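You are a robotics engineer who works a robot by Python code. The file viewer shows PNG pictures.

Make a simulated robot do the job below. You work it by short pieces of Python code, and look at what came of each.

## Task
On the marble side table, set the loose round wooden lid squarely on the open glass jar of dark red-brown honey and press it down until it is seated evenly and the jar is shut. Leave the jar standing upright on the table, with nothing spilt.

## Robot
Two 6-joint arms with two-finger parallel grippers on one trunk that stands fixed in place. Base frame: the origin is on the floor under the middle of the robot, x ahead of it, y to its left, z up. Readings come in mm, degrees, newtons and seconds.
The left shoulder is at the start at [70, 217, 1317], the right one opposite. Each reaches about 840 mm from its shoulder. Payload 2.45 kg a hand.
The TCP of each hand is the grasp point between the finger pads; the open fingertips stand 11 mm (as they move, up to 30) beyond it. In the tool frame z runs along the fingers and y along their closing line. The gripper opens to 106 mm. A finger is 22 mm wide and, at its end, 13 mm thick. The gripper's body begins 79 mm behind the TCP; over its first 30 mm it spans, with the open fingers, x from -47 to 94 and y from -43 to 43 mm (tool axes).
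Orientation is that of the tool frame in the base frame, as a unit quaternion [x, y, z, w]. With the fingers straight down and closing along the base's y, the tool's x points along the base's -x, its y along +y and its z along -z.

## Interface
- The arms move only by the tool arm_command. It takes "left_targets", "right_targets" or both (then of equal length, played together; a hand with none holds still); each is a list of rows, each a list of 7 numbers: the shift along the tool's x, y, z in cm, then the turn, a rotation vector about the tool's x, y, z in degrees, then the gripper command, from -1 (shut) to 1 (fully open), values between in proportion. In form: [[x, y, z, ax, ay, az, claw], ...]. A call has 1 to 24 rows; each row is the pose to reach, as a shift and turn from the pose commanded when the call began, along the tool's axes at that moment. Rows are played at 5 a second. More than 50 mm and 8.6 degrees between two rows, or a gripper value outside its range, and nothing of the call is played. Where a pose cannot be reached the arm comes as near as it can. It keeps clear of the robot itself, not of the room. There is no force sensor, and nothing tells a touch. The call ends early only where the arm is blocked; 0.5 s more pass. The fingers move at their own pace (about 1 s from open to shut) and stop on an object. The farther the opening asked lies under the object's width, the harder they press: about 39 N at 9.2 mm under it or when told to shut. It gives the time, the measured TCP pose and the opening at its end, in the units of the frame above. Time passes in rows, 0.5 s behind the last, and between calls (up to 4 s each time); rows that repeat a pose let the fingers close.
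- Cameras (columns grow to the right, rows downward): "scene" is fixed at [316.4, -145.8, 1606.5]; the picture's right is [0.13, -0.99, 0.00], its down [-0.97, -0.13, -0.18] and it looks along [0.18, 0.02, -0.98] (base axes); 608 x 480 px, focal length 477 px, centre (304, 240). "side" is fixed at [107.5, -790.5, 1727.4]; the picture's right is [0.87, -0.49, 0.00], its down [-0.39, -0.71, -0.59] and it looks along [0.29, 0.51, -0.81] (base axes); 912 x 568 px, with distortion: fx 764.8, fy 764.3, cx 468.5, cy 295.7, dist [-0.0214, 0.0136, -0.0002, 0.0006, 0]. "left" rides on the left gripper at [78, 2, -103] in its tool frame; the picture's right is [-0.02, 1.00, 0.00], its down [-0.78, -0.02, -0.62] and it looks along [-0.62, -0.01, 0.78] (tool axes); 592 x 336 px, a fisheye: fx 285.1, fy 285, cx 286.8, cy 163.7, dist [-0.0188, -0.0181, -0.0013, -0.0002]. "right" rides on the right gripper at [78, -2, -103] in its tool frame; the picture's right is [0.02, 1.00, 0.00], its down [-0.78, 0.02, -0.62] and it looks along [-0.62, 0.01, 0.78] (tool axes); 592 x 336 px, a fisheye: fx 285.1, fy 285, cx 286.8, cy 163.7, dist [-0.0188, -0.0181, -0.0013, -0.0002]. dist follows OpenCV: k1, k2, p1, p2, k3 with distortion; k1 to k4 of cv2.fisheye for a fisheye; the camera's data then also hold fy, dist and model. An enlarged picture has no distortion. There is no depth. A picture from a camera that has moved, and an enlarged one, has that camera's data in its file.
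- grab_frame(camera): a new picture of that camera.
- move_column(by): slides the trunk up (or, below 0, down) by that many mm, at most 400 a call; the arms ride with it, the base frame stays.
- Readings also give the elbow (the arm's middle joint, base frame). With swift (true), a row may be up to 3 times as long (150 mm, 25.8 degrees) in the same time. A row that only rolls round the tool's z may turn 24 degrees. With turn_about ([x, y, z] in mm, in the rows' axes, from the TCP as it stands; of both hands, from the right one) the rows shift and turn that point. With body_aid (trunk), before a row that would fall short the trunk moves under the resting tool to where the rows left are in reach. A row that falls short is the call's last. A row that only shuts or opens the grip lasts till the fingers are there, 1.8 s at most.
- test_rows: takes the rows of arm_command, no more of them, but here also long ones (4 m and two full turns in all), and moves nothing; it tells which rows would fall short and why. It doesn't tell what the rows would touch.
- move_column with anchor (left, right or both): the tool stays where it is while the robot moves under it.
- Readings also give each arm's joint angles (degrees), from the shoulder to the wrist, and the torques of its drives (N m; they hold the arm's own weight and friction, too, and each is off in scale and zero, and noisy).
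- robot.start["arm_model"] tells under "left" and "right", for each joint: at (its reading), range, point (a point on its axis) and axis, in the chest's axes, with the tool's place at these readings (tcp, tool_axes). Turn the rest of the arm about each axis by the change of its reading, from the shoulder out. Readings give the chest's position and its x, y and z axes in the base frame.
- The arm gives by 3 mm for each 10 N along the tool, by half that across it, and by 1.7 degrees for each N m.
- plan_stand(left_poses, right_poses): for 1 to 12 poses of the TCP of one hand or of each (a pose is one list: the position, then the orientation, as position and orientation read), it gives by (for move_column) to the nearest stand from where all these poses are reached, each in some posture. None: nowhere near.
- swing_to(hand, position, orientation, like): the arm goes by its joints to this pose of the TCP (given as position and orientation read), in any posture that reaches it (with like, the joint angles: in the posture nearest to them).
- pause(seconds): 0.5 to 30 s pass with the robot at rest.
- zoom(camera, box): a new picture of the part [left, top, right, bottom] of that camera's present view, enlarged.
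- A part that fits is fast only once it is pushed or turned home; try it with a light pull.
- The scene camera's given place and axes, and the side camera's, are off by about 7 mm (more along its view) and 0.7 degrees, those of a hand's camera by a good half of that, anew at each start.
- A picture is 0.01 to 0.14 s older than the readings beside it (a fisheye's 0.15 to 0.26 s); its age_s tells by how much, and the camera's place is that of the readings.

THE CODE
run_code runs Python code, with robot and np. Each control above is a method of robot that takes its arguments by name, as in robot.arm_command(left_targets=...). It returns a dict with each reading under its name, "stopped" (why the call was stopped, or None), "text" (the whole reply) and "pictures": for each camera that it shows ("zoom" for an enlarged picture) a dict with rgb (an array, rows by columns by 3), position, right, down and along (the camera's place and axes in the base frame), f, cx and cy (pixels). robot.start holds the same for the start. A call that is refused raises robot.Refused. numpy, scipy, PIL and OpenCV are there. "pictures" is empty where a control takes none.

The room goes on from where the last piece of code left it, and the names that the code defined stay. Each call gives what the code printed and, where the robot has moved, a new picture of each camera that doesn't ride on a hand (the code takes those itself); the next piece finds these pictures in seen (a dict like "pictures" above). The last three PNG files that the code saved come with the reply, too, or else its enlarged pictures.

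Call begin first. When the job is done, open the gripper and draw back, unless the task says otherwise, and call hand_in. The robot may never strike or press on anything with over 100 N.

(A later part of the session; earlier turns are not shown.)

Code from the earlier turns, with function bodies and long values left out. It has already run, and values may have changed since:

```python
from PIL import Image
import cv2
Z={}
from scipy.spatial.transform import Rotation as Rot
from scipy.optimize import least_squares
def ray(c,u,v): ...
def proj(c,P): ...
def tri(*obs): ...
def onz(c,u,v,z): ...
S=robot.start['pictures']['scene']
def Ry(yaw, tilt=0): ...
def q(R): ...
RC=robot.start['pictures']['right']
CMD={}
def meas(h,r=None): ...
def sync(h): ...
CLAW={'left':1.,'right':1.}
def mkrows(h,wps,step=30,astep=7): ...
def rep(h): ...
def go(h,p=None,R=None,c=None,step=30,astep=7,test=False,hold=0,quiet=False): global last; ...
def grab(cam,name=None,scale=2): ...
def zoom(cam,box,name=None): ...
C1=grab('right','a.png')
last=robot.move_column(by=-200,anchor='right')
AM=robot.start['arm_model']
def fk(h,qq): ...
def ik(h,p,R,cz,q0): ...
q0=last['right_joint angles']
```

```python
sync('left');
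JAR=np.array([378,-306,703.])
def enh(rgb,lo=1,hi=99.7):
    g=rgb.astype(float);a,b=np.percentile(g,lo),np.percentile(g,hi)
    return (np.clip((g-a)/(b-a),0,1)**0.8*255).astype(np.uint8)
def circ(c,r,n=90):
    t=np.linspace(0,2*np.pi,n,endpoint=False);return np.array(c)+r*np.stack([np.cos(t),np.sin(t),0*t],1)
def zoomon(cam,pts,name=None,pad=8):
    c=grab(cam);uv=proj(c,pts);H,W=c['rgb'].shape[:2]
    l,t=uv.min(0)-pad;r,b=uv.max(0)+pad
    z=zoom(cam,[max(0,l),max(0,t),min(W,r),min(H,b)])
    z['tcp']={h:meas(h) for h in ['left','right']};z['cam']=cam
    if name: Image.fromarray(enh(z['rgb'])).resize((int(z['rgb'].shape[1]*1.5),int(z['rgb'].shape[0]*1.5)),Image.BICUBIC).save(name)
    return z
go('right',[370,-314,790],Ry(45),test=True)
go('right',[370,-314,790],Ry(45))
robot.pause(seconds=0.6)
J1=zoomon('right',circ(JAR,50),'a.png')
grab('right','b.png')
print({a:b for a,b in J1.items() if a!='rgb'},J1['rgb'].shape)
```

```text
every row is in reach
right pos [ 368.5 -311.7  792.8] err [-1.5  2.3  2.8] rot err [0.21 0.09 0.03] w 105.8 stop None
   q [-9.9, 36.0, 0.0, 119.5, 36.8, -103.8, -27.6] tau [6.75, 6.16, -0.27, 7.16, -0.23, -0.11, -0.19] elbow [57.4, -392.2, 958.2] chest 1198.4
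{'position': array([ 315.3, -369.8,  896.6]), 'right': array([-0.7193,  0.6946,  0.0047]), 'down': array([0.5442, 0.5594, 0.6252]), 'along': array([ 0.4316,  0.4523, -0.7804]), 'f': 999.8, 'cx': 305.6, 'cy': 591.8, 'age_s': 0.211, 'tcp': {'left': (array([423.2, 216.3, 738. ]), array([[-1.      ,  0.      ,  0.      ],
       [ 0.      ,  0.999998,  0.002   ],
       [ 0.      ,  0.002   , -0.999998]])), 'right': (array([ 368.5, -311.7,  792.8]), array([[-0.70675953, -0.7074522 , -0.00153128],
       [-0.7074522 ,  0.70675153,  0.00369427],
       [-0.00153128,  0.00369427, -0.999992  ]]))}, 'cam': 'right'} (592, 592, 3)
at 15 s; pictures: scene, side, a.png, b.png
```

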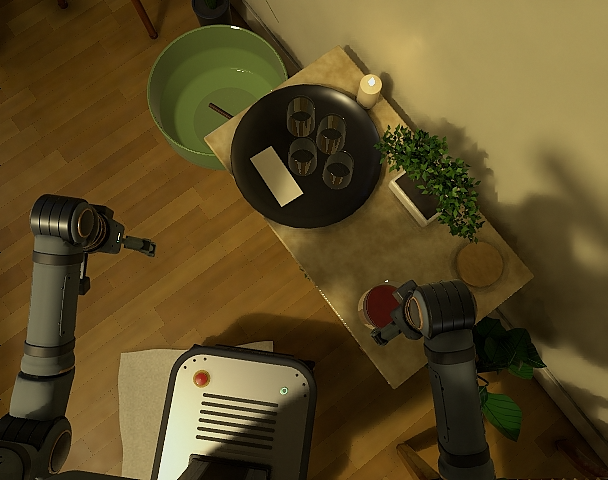

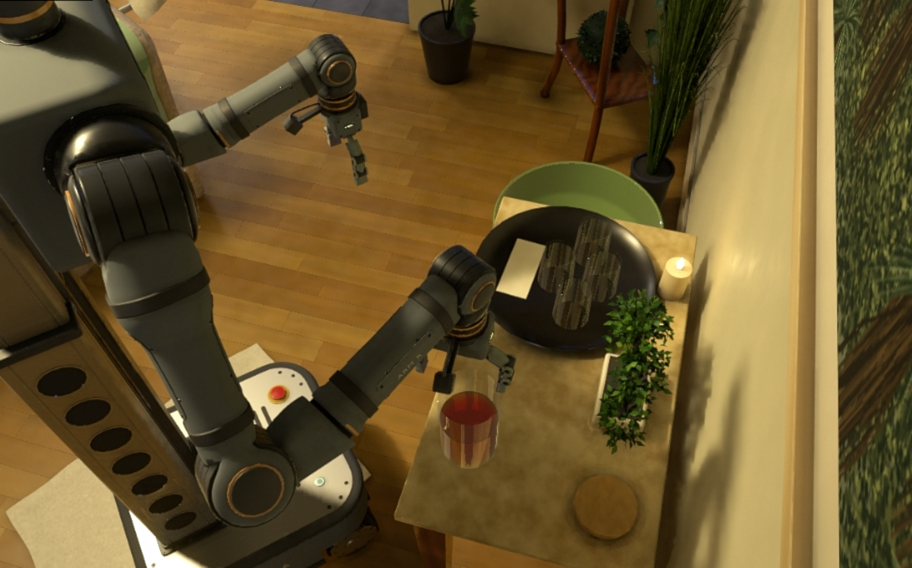

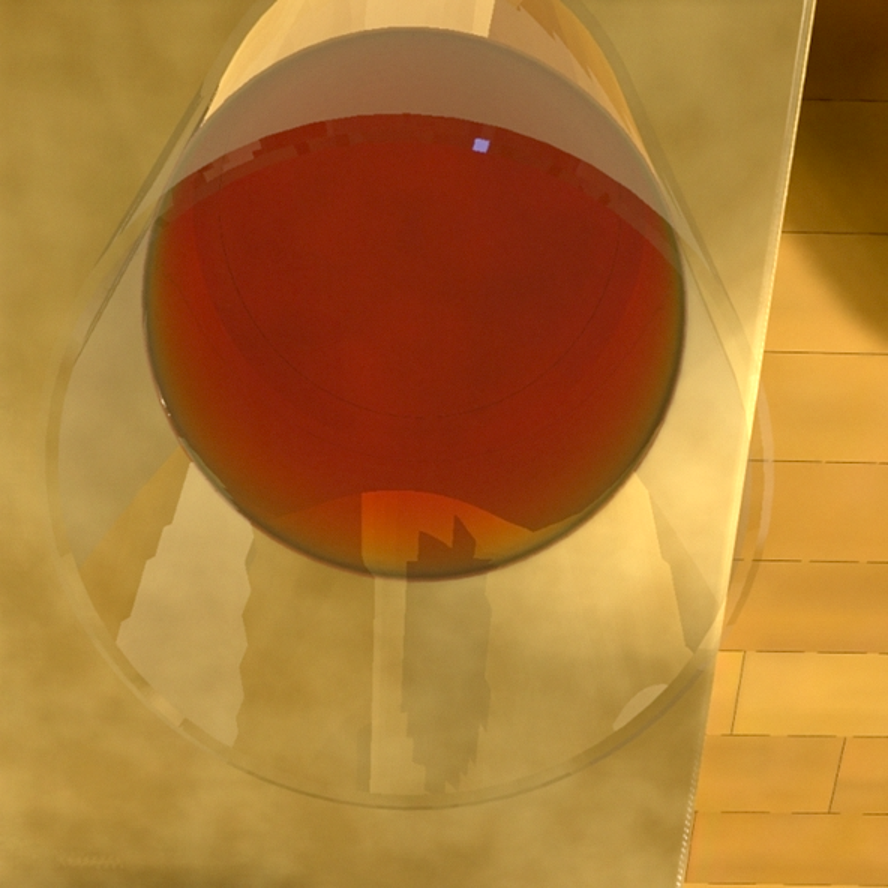

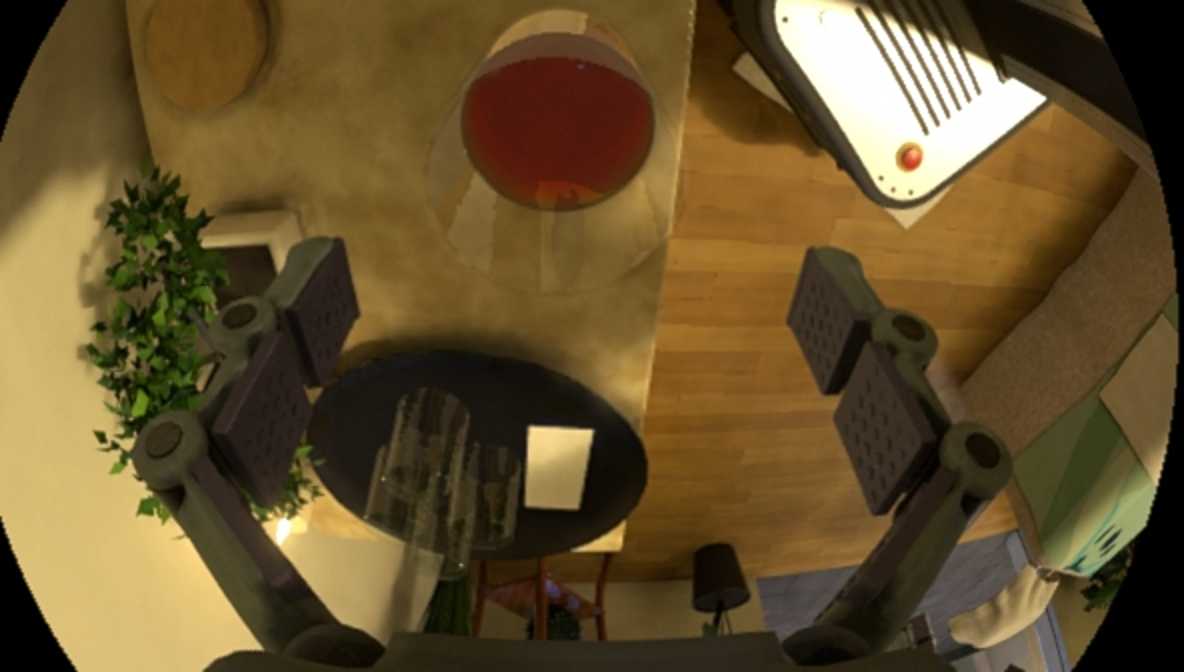

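```python
def view(yaw,back,zz,name):
    d=np.array([np.cos(np.radians(yaw)),np.sin(np.radians(yaw)),0])
    p=np.r_[JAR[:2],zz]-back*d
    go('right',p,Ry(yaw),hold=3)
    return zoomon('right',np.r_[circ(JAR,50),circ([378,-306,636],48)],name)
J2=view(-45,30,790,'a.png')
J3=view(-135,20,790,'b.png')
```

```text
right pos [ 356.6 -283.4  792.5] err [-0.2  1.4  2.5] rot err [-0.04 -0.11 -0.39] w 105.8 stop None
   q [-11.1, 27.2, 0.0, 123.3, 28.1, -108.5, 60.6] tau [6.19, 5.35, -0.29, 7.52, -0.08, -0.02, -0.2] elbow [49.1, -354.7, 933.2] chest 1198.3
right pos [ 392.8 -291.7  793.5] err [0.7 0.2 3.5] rot err [ 0.3  -0.12 -0.18] w 105.8 stop None
   q [-3.9, 24.3, 0.0, 116.3, 26.1, -109.7, 146.4] tau [7.81, 4.79, -0.3, 7.87, -0.14, 0.04, -0.19] elbow [82.3, -339.3, 927.6] chest 1198.3
at 22 s; pictures: scene, side, a.png, b.png
```

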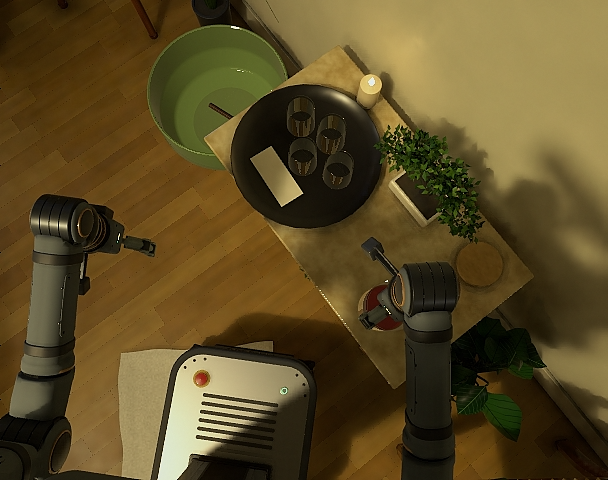

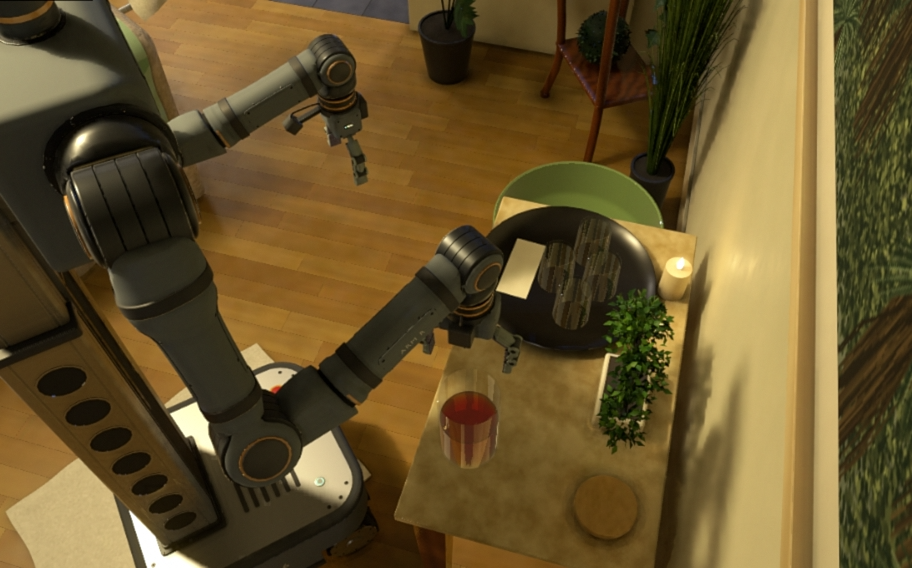

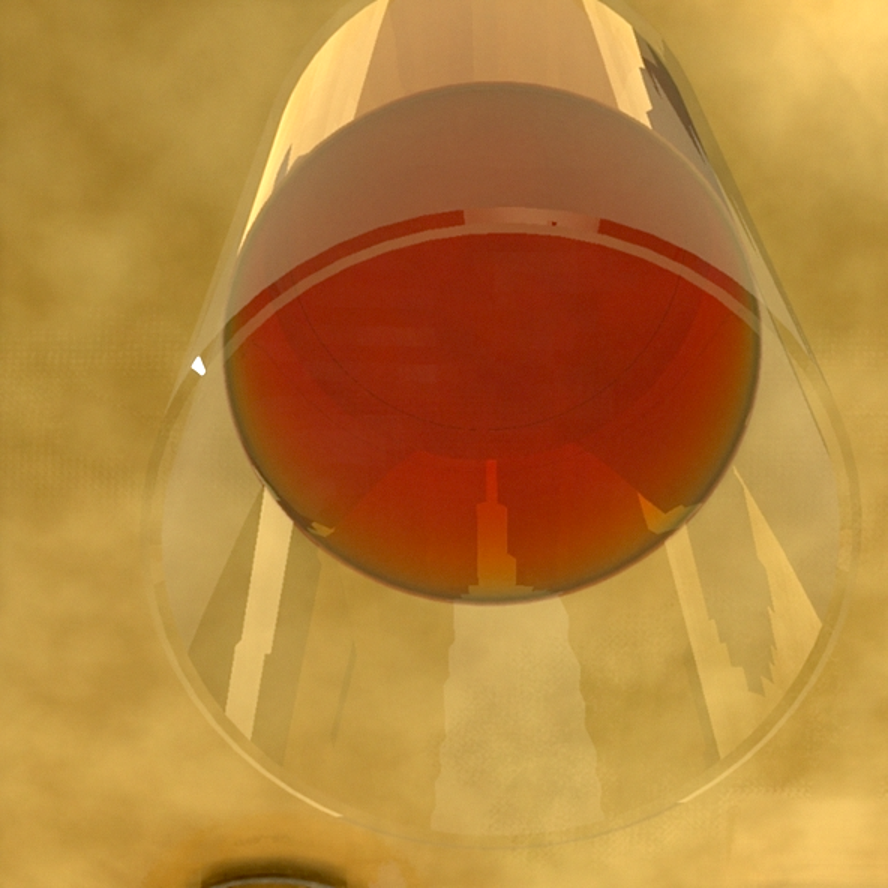

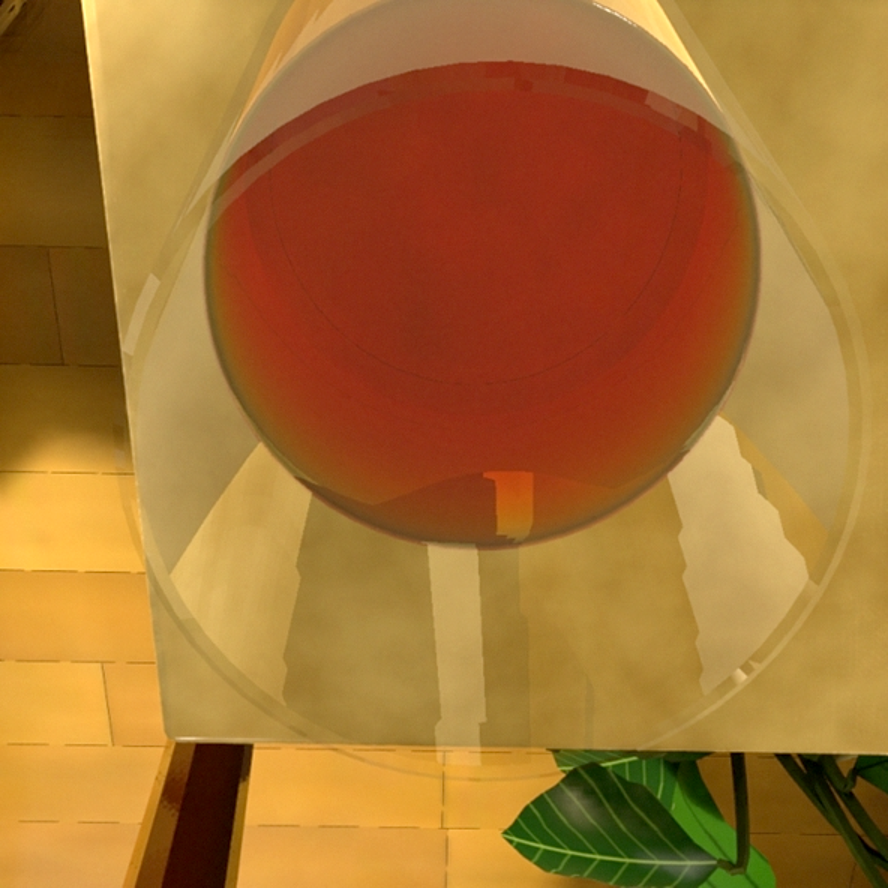

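```python
go('right',[378,-306,790],Ry(0))
J4=view(135,25,790,'a.png')
J5=view(45,5,745,'b.png')
```

```text
right pos [ 378.1 -305.4  792.7] err [0.1 0.6 2.7] rot err [ 0.23 -0.23  0.  ] w 105.8 stop None
   q [-7.4, 31.2, 0.0, 118.3, 32.5, -106.5, 15.0] tau [7.77, 6.26, -0.27, 7.07, -0.1, -0.14, -0.14] elbow [67.8, -371.0, 940.1] chest 1198.4
right pos [ 396.4 -322.5  792.3] err [0.7 1.2 2.3] rot err [ 0.21 -0.09 -0.03] w 105.8 stop None
   q [-4.2, 33.1, 0.0, 113.7, 34.5, -105.4, -121.8] tau [7.91, 7.05, -0.27, 7.22, -0.07, 0.06, -0.1] elbow [83.3, -379.7, 949.4] chest 1198.3
right pos [ 373.9 -307.2  748.1] err [-0.6  2.3  3.1] rot err [ 0.24 -0.27 -0.23] w 105.8 stop None
   q [-10.1, 27.6, 0.0, 113.1, 27.7, -100.1, -34.1] tau [7.04, 5.92, -0.18, 7.41, -0.08, 0.02, -0.19] elbow [50.0, -354.6, 933.0] chest 1198.3
at 35 s; pictures: scene, side, a.png, b.png
```

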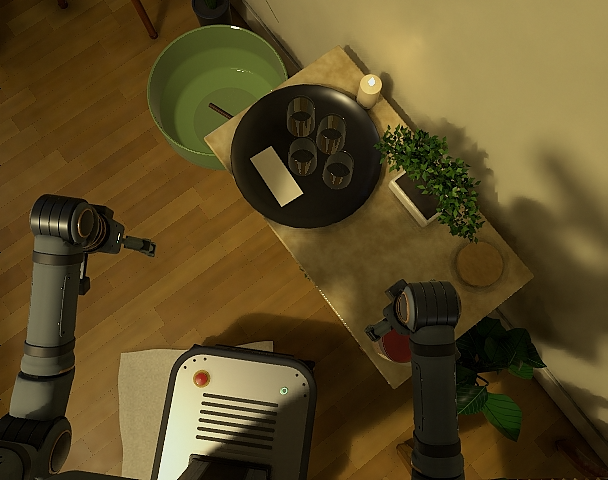

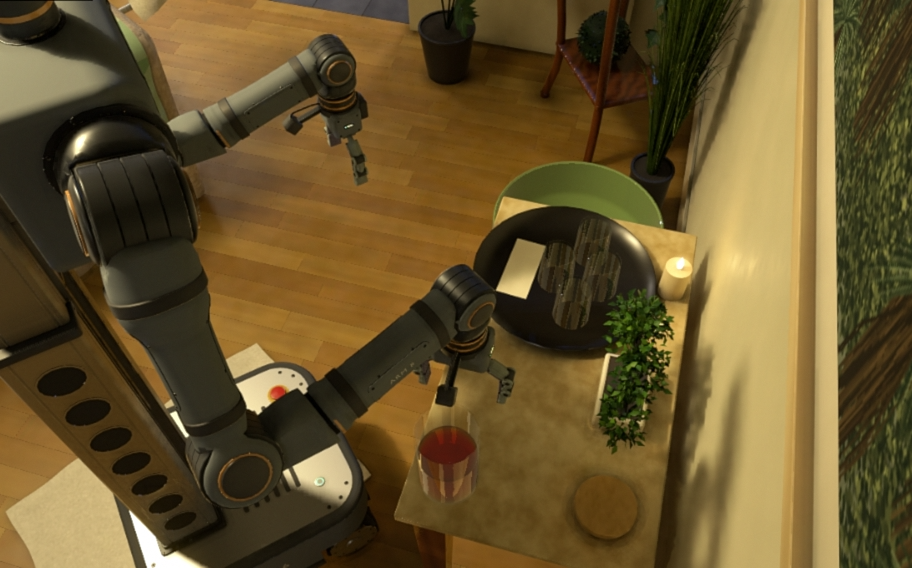

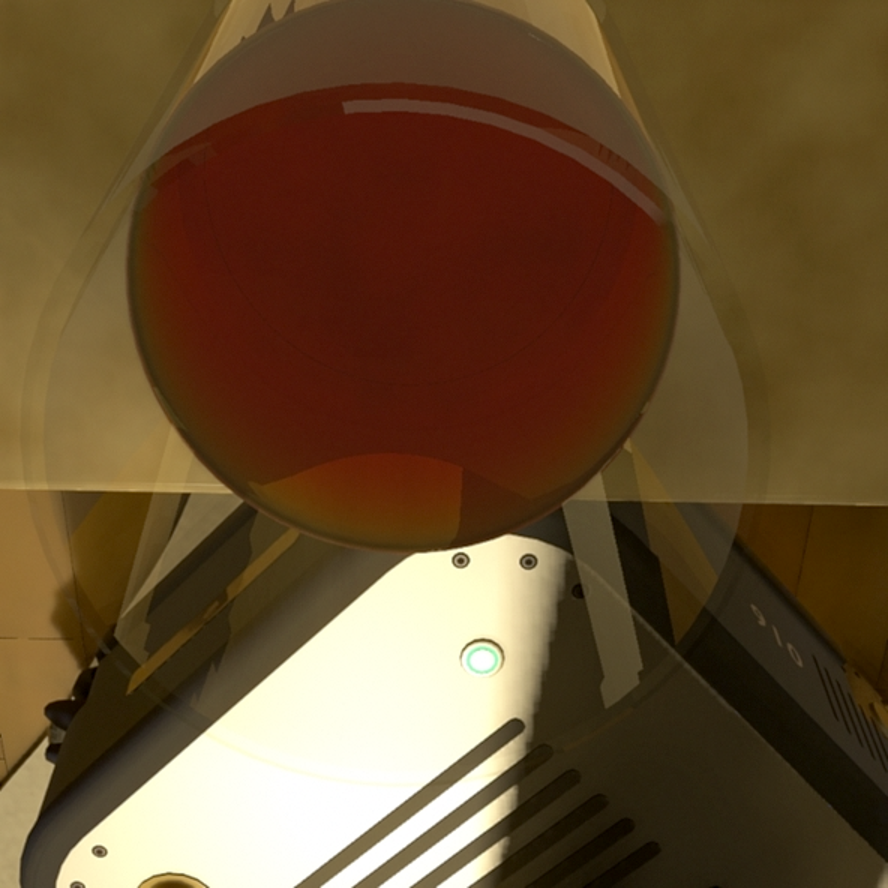

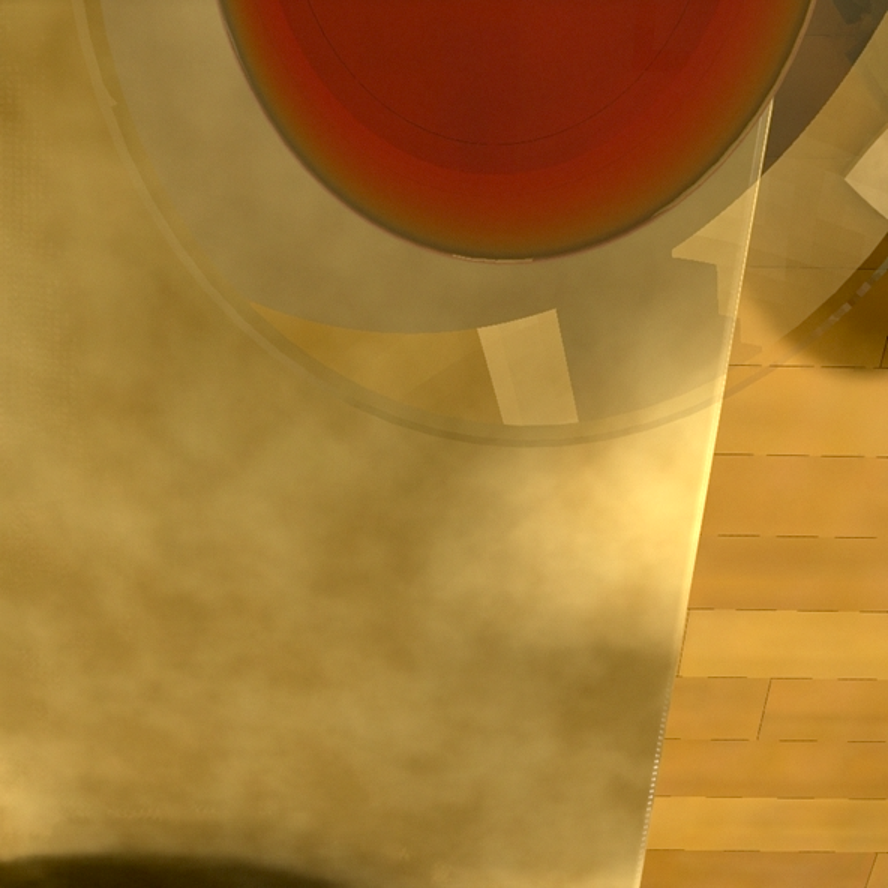

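```python
print(last['text'])
A1=zoom('side',[390,340,550,520],'a.png')
A2=zoom('scene',[345,280,465,400],'b.png')
A3=grab('right','c.png')
for A in (A1,A2): print({a:b for a,b in A.items() if a in('f','cx','cy')})
def honey(c):
    im=c['rgb'].astype(float);m=((im[...,0]>1.9*im[...,1])&(im[...,0]>30)).astype(np.uint8)
    n,l,st,ce=cv2.connectedComponentsWithStats(m);k=1+np.argmax(st[1:,4]);return ce[k],st[k]
for nm,J,pts in [('J1',J1,[(142,300),(686,300),(415,581),(410,28)]),('J2',J2,[(224,345),(761,345),(492,604),(490,81)]),('J3',J3,[(205,260),(761,260),(484,549)]),('J4',J4,[(127,265),(679,265),(405,552)]),('J5',J5,[(230,35),(497,262),(795,50)])]:
    P=np.array([onz(J,u/1.5,v/1.5,636) for u,v in pts])
    s=least_squares(lambda x:np.linalg.norm(P[:,:2]-x[:2],axis=1)-x[2],[*P[:,:2].mean(0),45]);print(nm,s.x.round(1))
```

```text
clock: 34.9
left_position: [423.2, 216.3, 737.9]
left_orientation: [0.0, 1.0, 0.001, 0.0]
left_width: 106.0
left_joint angles: [0.5, 0.1, 0.0, 104.5, 0.0, -105.0, 0.0]
left_joint torques: [8.32, -0.16, 0.2, 8.5, -0.02, -0.13, -0.01]
left_elbow: [101.0, 215.9, 898.3]
right_position: [373.9, -307.2, 748.1]
right_orientation: [-0.381, 0.925, 0.001, 0.003]
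right_width: 105.8
right_joint angles: [-10.1, 27.6, 0.0, 113.1, 27.7, -100.1, -34.1]
right_joint torques: [7.04, 5.92, -0.18, 7.41, -0.08, 0.02, -0.19]
right_elbow: [50.0, -354.6, 933.0]
right joints allow a turn about the tool's z of: [200.0, -130.0]
trunk travel left (down, up): [-671.0, 269.0]
chest position: [1.4, -0.9, 1198.3]
chest axes: [[1.0, 0.0, -0.0019], [0.0, 1.0, 0.0006], [0.0019, -0.0006, 1.0]]
{'f': 2420.2, 'cx': 451.4, 'cy': -140.4}
{'f': 1907.7, 'cx': -100.0, 'cy': -160.0}
J1 [ 380.3 -311.5   46.5]
J2 [ 381.4 -299.8   46.3]
J3 [ 392.8 -299.1   46.4]
J4 [ 392.8 -310.2   46.4]
J5 [ 322.3 -348.6   46. ]
at 35 s; pictures: a.png, b.png, c.png
```

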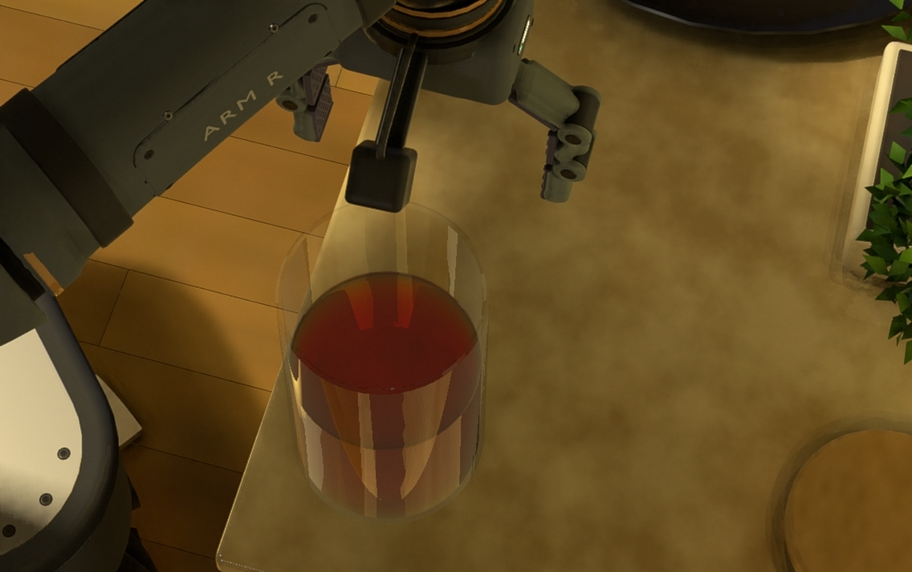

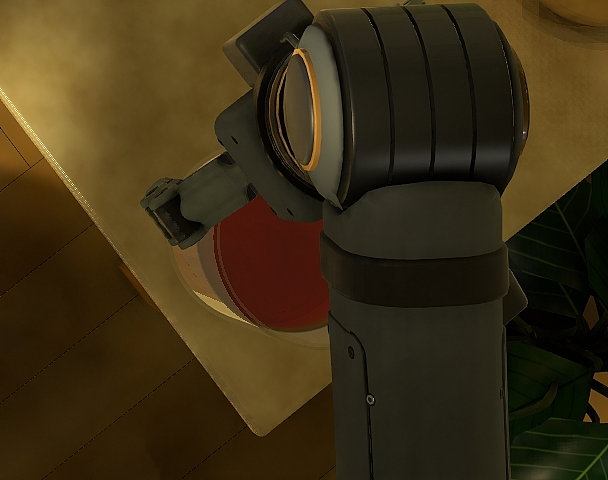

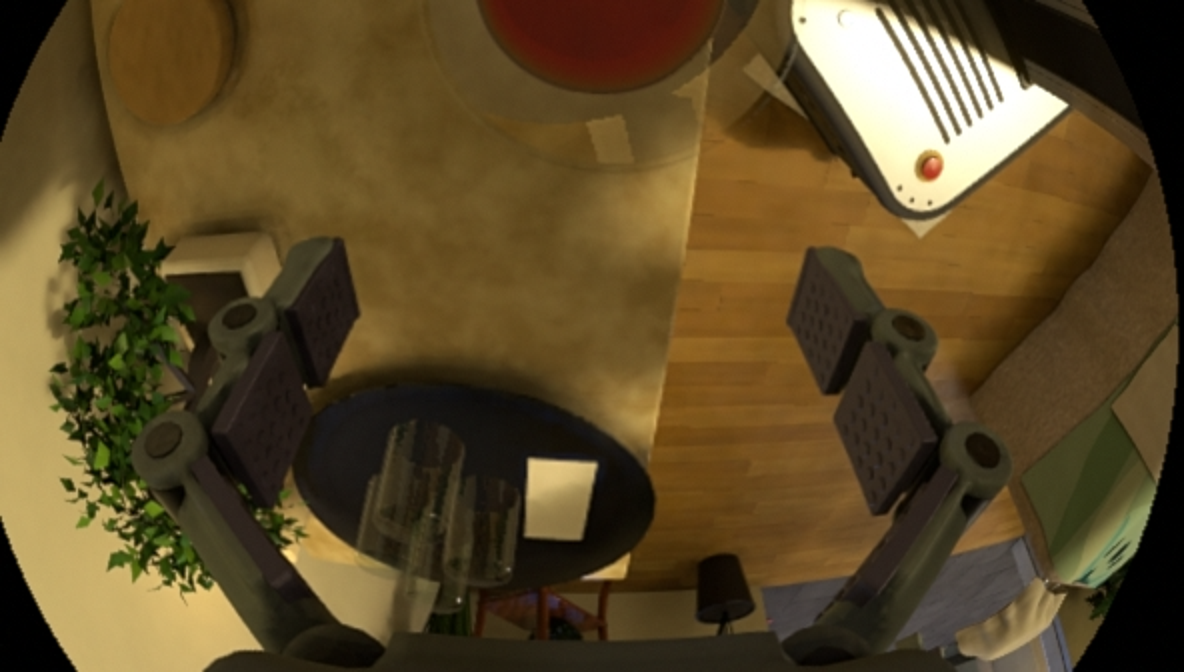

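```python
JAR=np.array([328,-343,703.])
def view(yaw,back,zz,name,tilt=0):
    d=np.array([np.cos(np.radians(yaw)),np.sin(np.radians(yaw)),0])
    p=np.r_[JAR[:2],zz]-back*d
    go('right',p,Ry(yaw,tilt),hold=3)
    return zoomon('right',np.r_[circ(JAR,50),circ([JAR[0],JAR[1],636],48)],name,pad=14)
go('right',[374,-309,800])
K1=view(45,30,800,'a.png')
K2=view(-45,20,800,'b.png')
K3=view(-135,30,800,'c.png')
```

```text
right pos [ 374.3 -307.4  802.8] err [0.3 1.6 2.8] rot err [ 0.13 -0.32 -0.23] w 105.8 stop None
   q [-8.3, 34.4, 0.0, 120.3, 35.6, -106.3, -27.5] tau [7.76, 6.64, -0.32, 7.02, -0.07, -0.11, -0.11] elbow [63.2, -388.7, 950.6] chest 1198.3
right pos [ 323.5 -349.1  801.9] err [16.7 15.1  1.9] rot err [ 0.19 -0.17 -0.23] w 105.8 stop None
   q [-34.5, 87.2, 0.0, 126.0, 65.9, -64.0, -4.0] tau [6.77, 9.21, -0.33, 3.0, -0.08, 0.03, -0.19] elbow [88.9, -513.7, 1168.0] chest 1198.9
right pos [ 329.9 -313.1  801.9] err [16.  15.8  1.9] rot err [ 0.21 -0.09 -0.03] w 105.8 stop None
   q [-20.1, 50.9, 0.0, 127.4, 47.2, -94.8, 73.4] tau [6.04, 7.24, -0.22, 6.37, -0.17, -0.1, -0.18] elbow [33.7, -447.4, 1015.2] chest 1198.9
right pos [ 365.9 -306.6  803.4] err [16.7 15.2  3.4] rot err [ 0.19 -0.17 -0.23] w 105.8 stop None
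   q [-10.1, 35.9, 0.0, 121.7, 36.8, -105.4, 154.0] tau [7.46, 6.78, -0.29, 6.79, -0.05, 0.05, -0.14] elbow [57.1, -390.6, 957.9] chest 1198.9
at 44 s; pictures: scene, side, a.png, b.png, c.png
```

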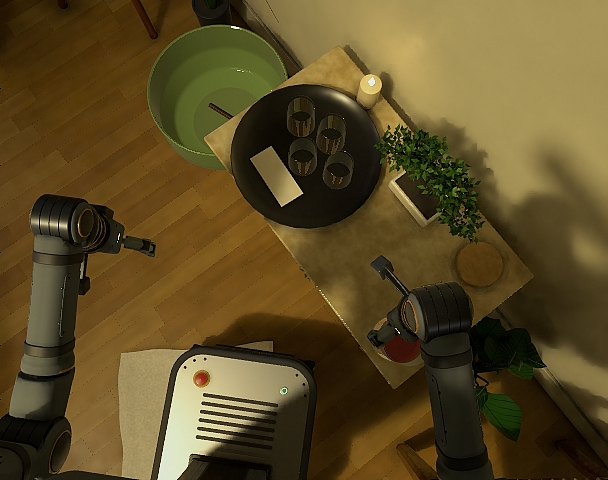

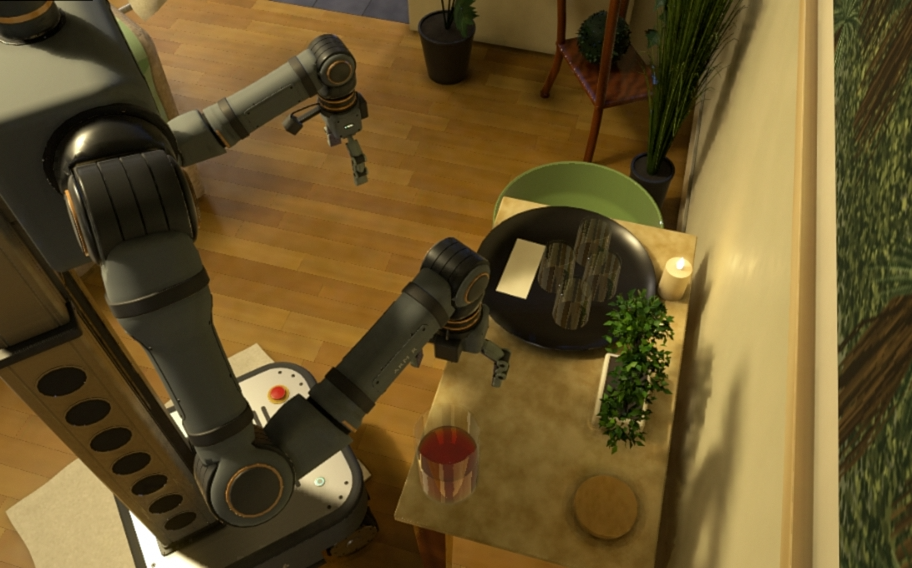

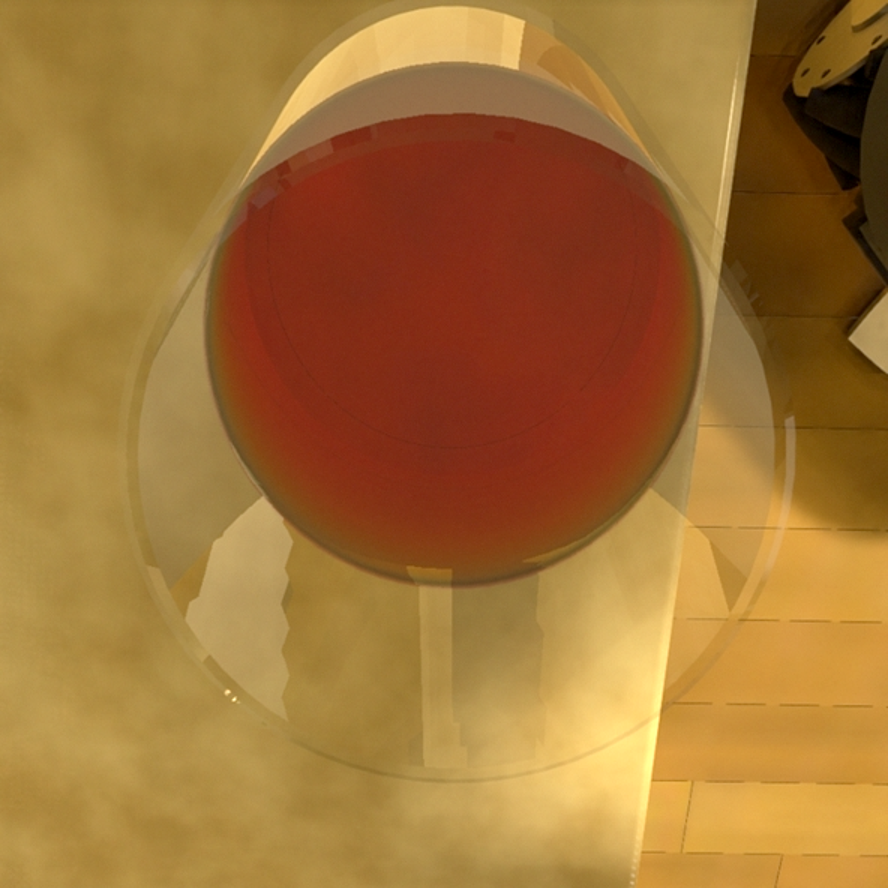

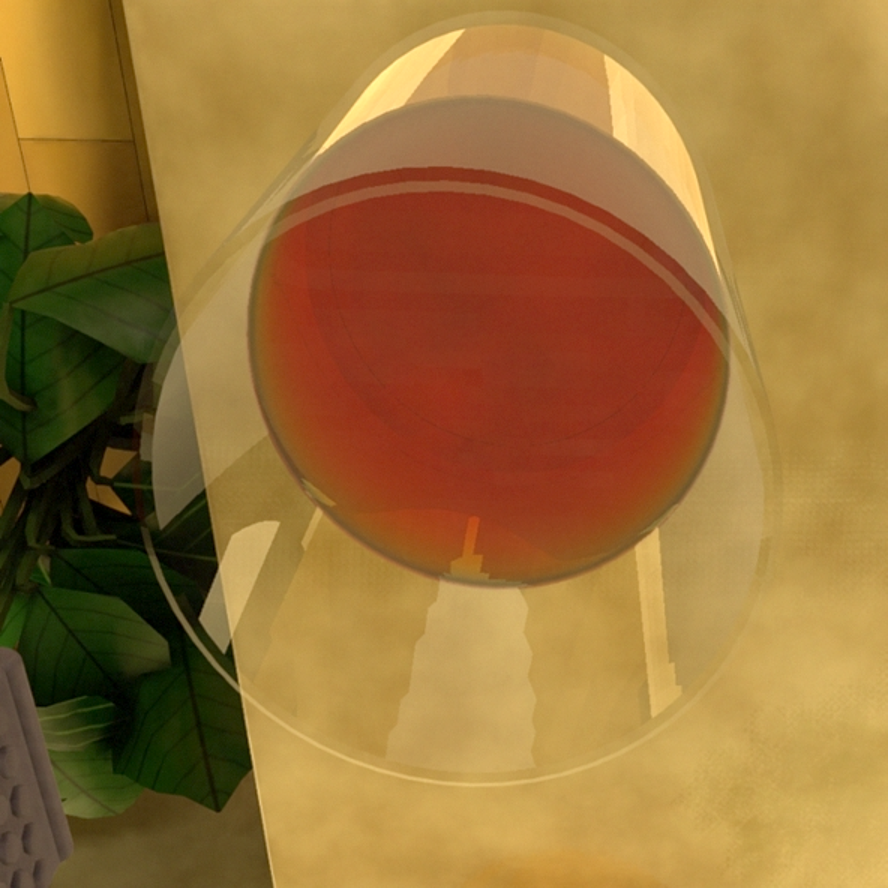

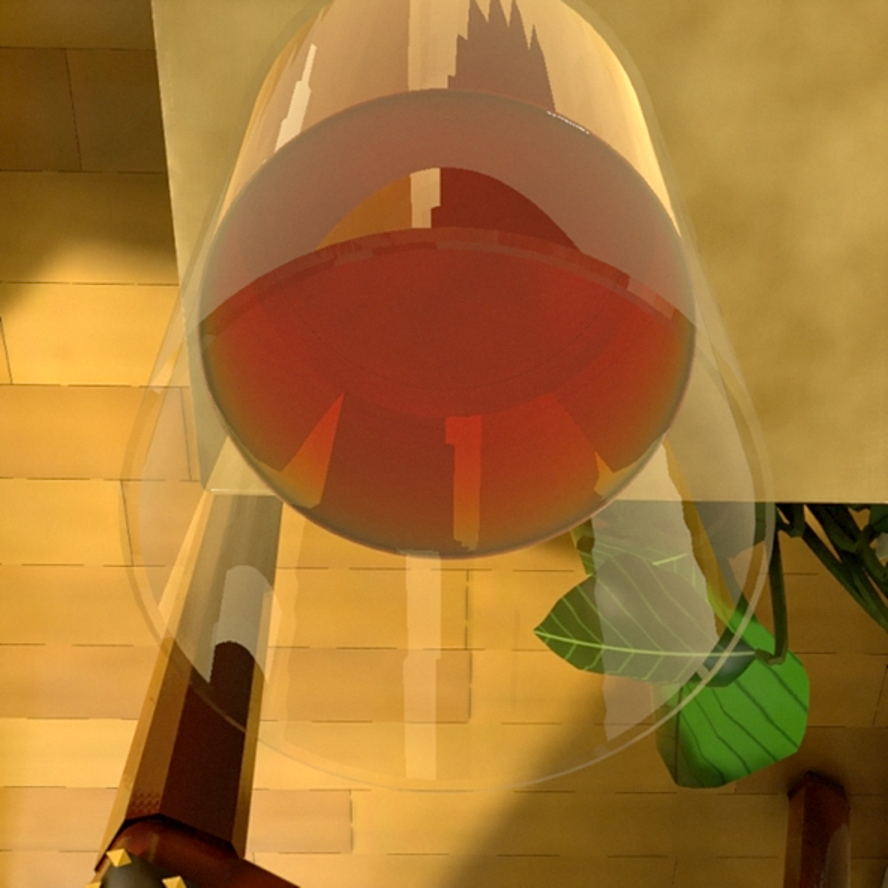

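```python
sync('right')
_go=go
def go(h,*a,**k):
    r=_go(h,*a,**k)
    if r is not None and ('out of reach' in r['text'] or r['stopped']):
        print('!!!',[l for l in r['text'].split('\n') if 'reach' in l or 'block' in l],r['stopped']);sync(h)
    return r
from scipy.ndimage import map_coordinates,gaussian_filter
def fixcam(c,x):
    # x: shift (3) and rotation (3, deg) in camera axes
    B=np.stack([c['right'],c['down'],c['along']],1);U,_,Vt=np.linalg.svd(B);B=U@Vt
    d=dict(c);d['position']=np.array(c['position'])+B@x[:3];B2=B@Rot.from_rotvec(np.radians(x[3:6])).as_matrix()
    d['right'],d['down'],d['along']=B2.T;return d
def edgepts(c,cen,r,dr,angs=None,sign=1,ch=None,n=72,sig=1.0):
    im=c['rgb'].astype(float);g=gaussian_filter(im[...,1] if ch is None else ch(im),sig);H,W=g.shape;out=[]
    for t in (np.linspace(0,2*np.pi,n,endpoint=False) if angs is None else angs):
        rr=np.linspace(r-dr,r+dr,81);P=np.array(cen)+rr[:,None]*np.array([np.cos(t),np.sin(t),0]);uv=proj(c,P)
        if uv.min()<2 or uv[:,0].max()>W-3 or uv[:,1].max()>H-3: continue
        v=map_coordinates(g,[uv[:,1],uv[:,0]],order=1);d=np.gradient(v);d=np.abs(d) if sign==0 else sign*d;k=np.argmax(d)
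        if 0<k<80: out.append(uv[k])
    return np.array(out)
def fitc(c,uv,z):
    P=np.array([onz(c,u,v,z) for u,v in uv])
    s=least_squares(lambda x:np.linalg.norm(P[:,:2]-x[:2],axis=1)-x[2],[*P[:,:2].mean(0),45],loss='cauchy',f_scale=.2);return s.x,s.fun
init={'J1':[(142,300),(686,300),(415,581),(410,28)],'J2':[(224,345),(761,345),(492,604),(490,81)],'J3':[(205,260),(761,260),(484,549)],'J4':[(127,265),(679,265),(405,552)],'J5':[(230,35),(497,262),(795,50)],
'K1':[(205,320),(704,320),(455,587),(455,62)],'K2':[(248,330),(729,355),(495,588),(480,95)],'K3':[(199,335),(696,335),(447,558),(447,88)]}
HE={}
for nm,pts in init.items():
    c=globals()[nm];x,_=fitc(c,np.array(pts)/1.5,636)
    uv=edgepts(c,[x[0],x[1],636],x[2],1.5);x,f=fitc(c,uv,636);HE[nm]=uv[np.abs(f)<.3];print(nm,x.round(1),len(uv),len(HE[nm]))
# rim outer edge (top), picked by eye
RIM={'J1':[(47,470),(410,810),(773,470),(180,725),(735,622)],'J2':[(143,540),(340,817),(685,803),(860,520),(270,778)],'J3':[(868,420),(755,682),(122,350),(440,779)],
'K1':[(126,460),(795,460),(455,782),(203,660),(660,715)],'K2':[(139,490),(480,786),(240,692),(781,490),(165,592)],'K3':[(122,520),(775,520),(450,791),(660,715)],'J5':[(75,10),(530,446),(350,404),(820,337)]}
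def res(x):
    out=[]
    for nm,uv in HE.items():
        c=fixcam(globals()[nm],x[:6]);cen=x[6:8] if nm in('J1','J2','J3','J4') else x[8:10]
        P=np.array([onz(c,u,v,x[10]) for u,v in uv[::2]]);out+=list((np.linalg.norm(P[:,:2]-cen,axis=1)-x[11])/.5/np.sqrt(len(P)/4))
        if nm in RIM:
            P=np.array([onz(c,u/1.5,v/1.5,x[12]) for u,v in RIM[nm]]);out+=list((np.linalg.norm(P[:,:2]-cen,axis=1)-x[13])/.6)
    return np.r_[out,x[:3]/2.5,x[3:6]/.3]
s=least_squares(res,np.r_[np.zeros(6),386,-305,329,-343,636,46.4,703,49]);print(s.x.round(2),np.sqrt(np.diag(np.linalg.inv(s.jac.T@s.jac))).round(2),s.cost)
XR=s.x[:6]
for nm in HE: print(nm,fitc(fixcam(globals()[nm],XR),HE[nm],s.x[10])[0].round(2))
```

```text
J1 [ 380.2 -311.6   46.6] 72 62
J2 [ 381.3 -300.    46.5] 72 59
J3 [ 392.7 -298.8   46.5] 62 53
J4 [ 393.1 -310.2   46.5] 64 52
J5 [ 322.6 -349.2   46. ] 32 24
K1 [ 320.4 -349.    46.7] 71 61
K2 [ 320.1 -337.    46.4] 72 65
K3 [ 331.9 -338.    46.4] 71 54
[ 3.0000e-02  5.4300e+00  3.1700e+00 -4.9000e-01 -3.0000e-01  7.6000e-01
  3.8661e+02 -3.0529e+02  3.2633e+02 -3.4287e+02  6.3853e+02  4.6440e+01
  7.0911e+02  4.8790e+01] [0.6  1.66 2.   0.2  0.15 0.21 0.16 0.15 0.26 0.22 3.79 0.44 3.19 0.49] 48.71416690955614
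J1 [ 385.88 -305.77   46.5 ]
J2 [ 387.01 -305.95   46.49]
J3 [ 386.97 -304.72   46.39]
J4 [ 387.26 -304.56   46.45]
J5 [ 327.77 -342.81   45.68]
K1 [ 326.11 -342.9    46.61]
K2 [ 325.89 -342.44   46.25]
K3 [ 325.79 -343.54   46.43]
at 44 s; pictures: none, as the robot has not moved
```

```python
JAR=np.array([326.3,-342.9,708.])
go('right',[380,-340,810],Ry(-20))
go('right',[430,-480,800],Ry(45))
last=robot.move_column(by=-110,anchor='right');print(last['text']);rep('right');sync('left')
L0=zoom('right',[130,100,210,180],'a.png');L0['tcp']={'right':meas('right')}
L1=zoom('right',[370,105,450,185],'b.png');L1['tcp']={'right':meas('right')}
grab('right','c.png');
```

```text
right pos [ 380.8 -340.3  810.5] err [ 0.8 -0.3  0.5] rot err [0.17 0.32 0.08] w 105.8 stop None
   q [-8.1, 44.4, 0.0, 117.2, 45.0, -101.5, 38.9] tau [7.12, 8.3, -0.34, 6.58, -0.14, 0.03, -0.1] elbow [69.5, -423.7, 982.0] chest 1198.9
right pos [ 429.4 -480.4  799.7] err [-0.6 -0.4 -0.3] rot err [0.   0.   0.28] w 105.8 stop None
   q [1.8, 53.9, 0.0, 90.3, 53.9, -92.0, -45.0] tau [9.95, 11.95, -0.3, 5.14, -0.07, -0.1, -0.19] elbow [107.0, -453.5, 1026.4] chest 1198.9
clock: 52.9
left_position: [422.3, 216.3, 629.5]
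left_orientation: [0.0, 1.0, 0.001, 0.0]
left_width: 106.0
left_joint angles: [0.5, 0.2, 0.0, 104.3, 0.2, -104.8, 0.0]
left_joint torques: [7.8, 0.3, 0.29, 8.32, 0.02, -0.06, 0.01]
left_elbow: [100.4, 218.2, 795.3]
right_position: [429.3, -480.0, 799.7]
right_orientation: [-0.384, 0.924, 0.002, 0.0]
right_width: 105.8
right_joint angles: [3.9, 70.0, 0.0, 98.5, 70.7, -96.7, -37.1]
right_joint torques: [9.98, 12.93, -0.24, 3.14, -0.23, -0.13, -0.19]
right_elbow: [103.7, -492.8, 992.2]
trunk travel left (down, up): [-561.0, 379.0]
chest position: [2.7, -1.3, 1090.0]
chest axes: [[1.0, 0.0, -0.0022], [0.0, 1.0, 0.0012], [0.0022, -0.0012, 1.0]]
right pos [ 429.3 -480.   799.7] err [-0.7  0.  -0.3] rot err [0.21 0.09 0.13] w 105.8 stop None
   q [3.9, 70.0, 0.0, 98.5, 70.7, -96.7, -37.1] tau [9.98, 12.93, -0.24, 3.14, -0.23, -0.13, -0.19] elbow [103.7, -492.8, 992.2] chest 1090.0
at 53 s; pictures: scene, side, a.png, b.png, c.png
```

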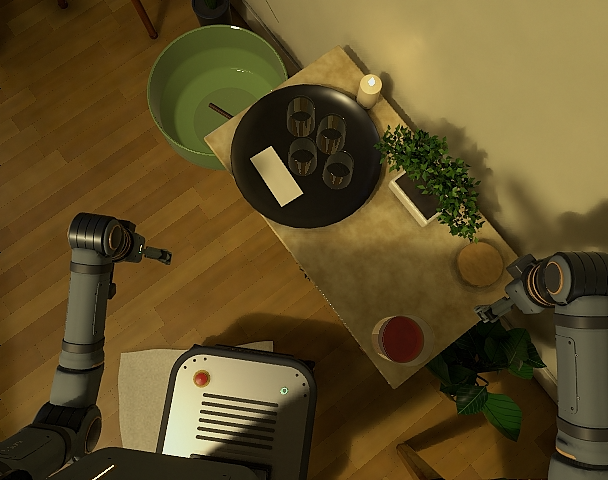

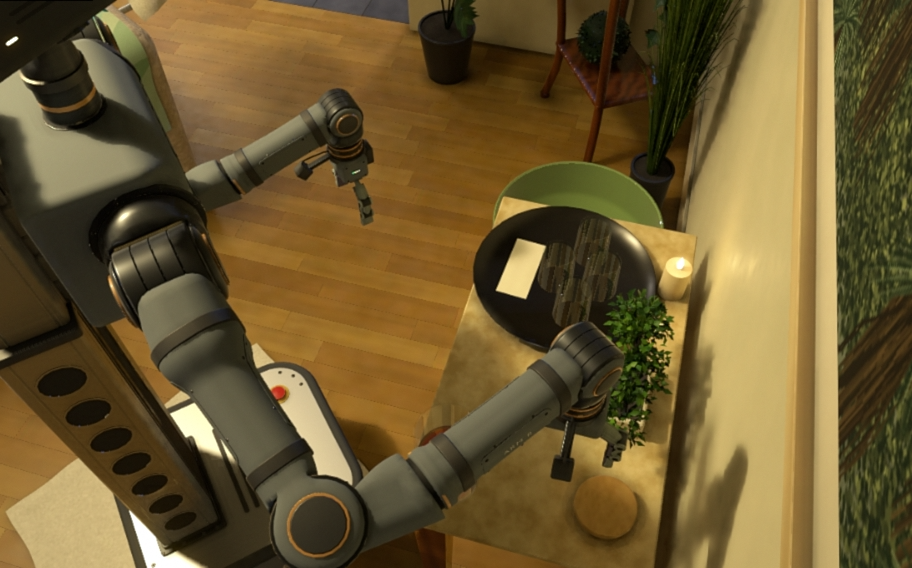

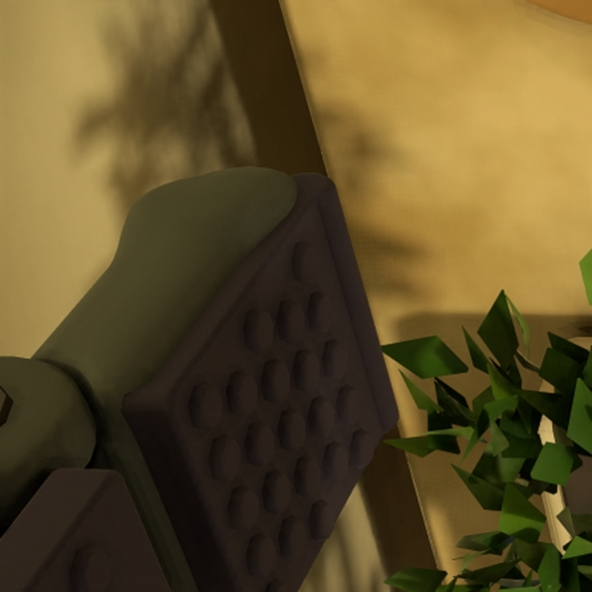

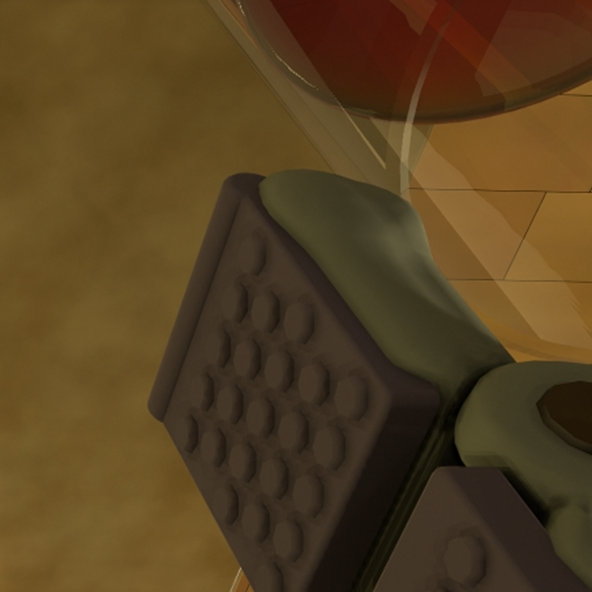

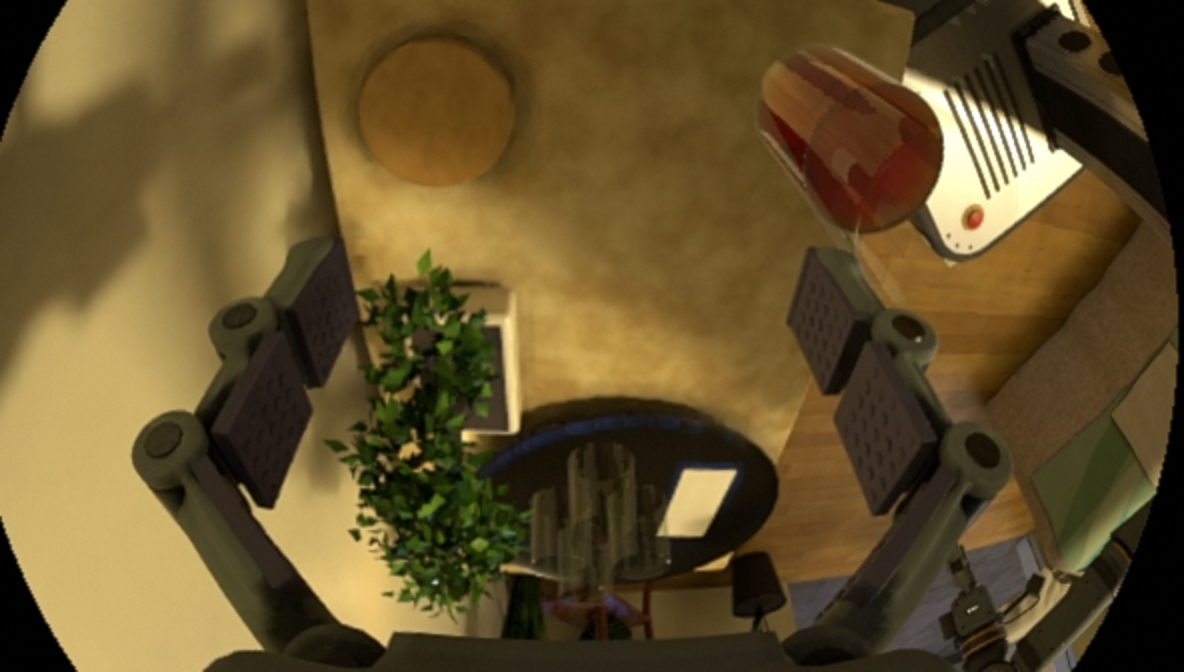

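```python
def totool(c,tcp):
    p,R=tcp;d=dict(c);d['position']=R.T@(np.array(c['position'])-p)
    for k in('right','down','along'): d[k]=R.T@np.array(c[k])
    return d
FP=[(L0,333,178,-1,1),(L0,399,424,-1,-1),(L1,224,178,1,1),(L1,148,411,1,-1)]
def fingerpts(X):
    out=[]
    for c,u,v,sy,sx in FP:
        o,d=ray(totool(fixcam(c,X),c['tcp']['right']),u,v);out.append(o+d*(sy*53-o[1])/d[1])
    return np.array(out)
print(fingerpts(np.zeros(6)).round(1));print(fingerpts(XR).round(1))
LID=np.array([512,-511,558.])
M1=zoomon('right',circ(LID,56),'a.png')
go('right',[440,-530,680],Ry(30),hold=2)
M2=zoomon('right',circ(LID,56),'b.png')
go('right',[465,-555,625],Ry(45,15),test=True)
grab('right','c.png');
```

```text
[[ 17.2 -53.    1.2]
 [ -4.6 -53.    0.8]
 [ 15.   53.    4.6]
 [ -7.3  53.    4.3]]
[[ 11.  -53.   -0.4]
 [-10.3 -53.   -1.6]
 [  6.8  53.    3.4]
 [-16.   53.    3.5]]
right pos [ 439.3 -529.1  677.7] err [-0.7  0.9 -2.3] rot err [-0.2   0.3   0.38] w 105.8 stop None
   q [7.7, 52.2, 0.0, 78.0, 51.3, -90.4, -39.8] tau [9.84, 13.82, -0.24, 5.9, -0.25, 0.04, -0.1] elbow [122.7, -450.0, 914.5] chest 1090.1
every row is in reach
at 55 s; pictures: scene, side, a.png, b.png, c.png
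```

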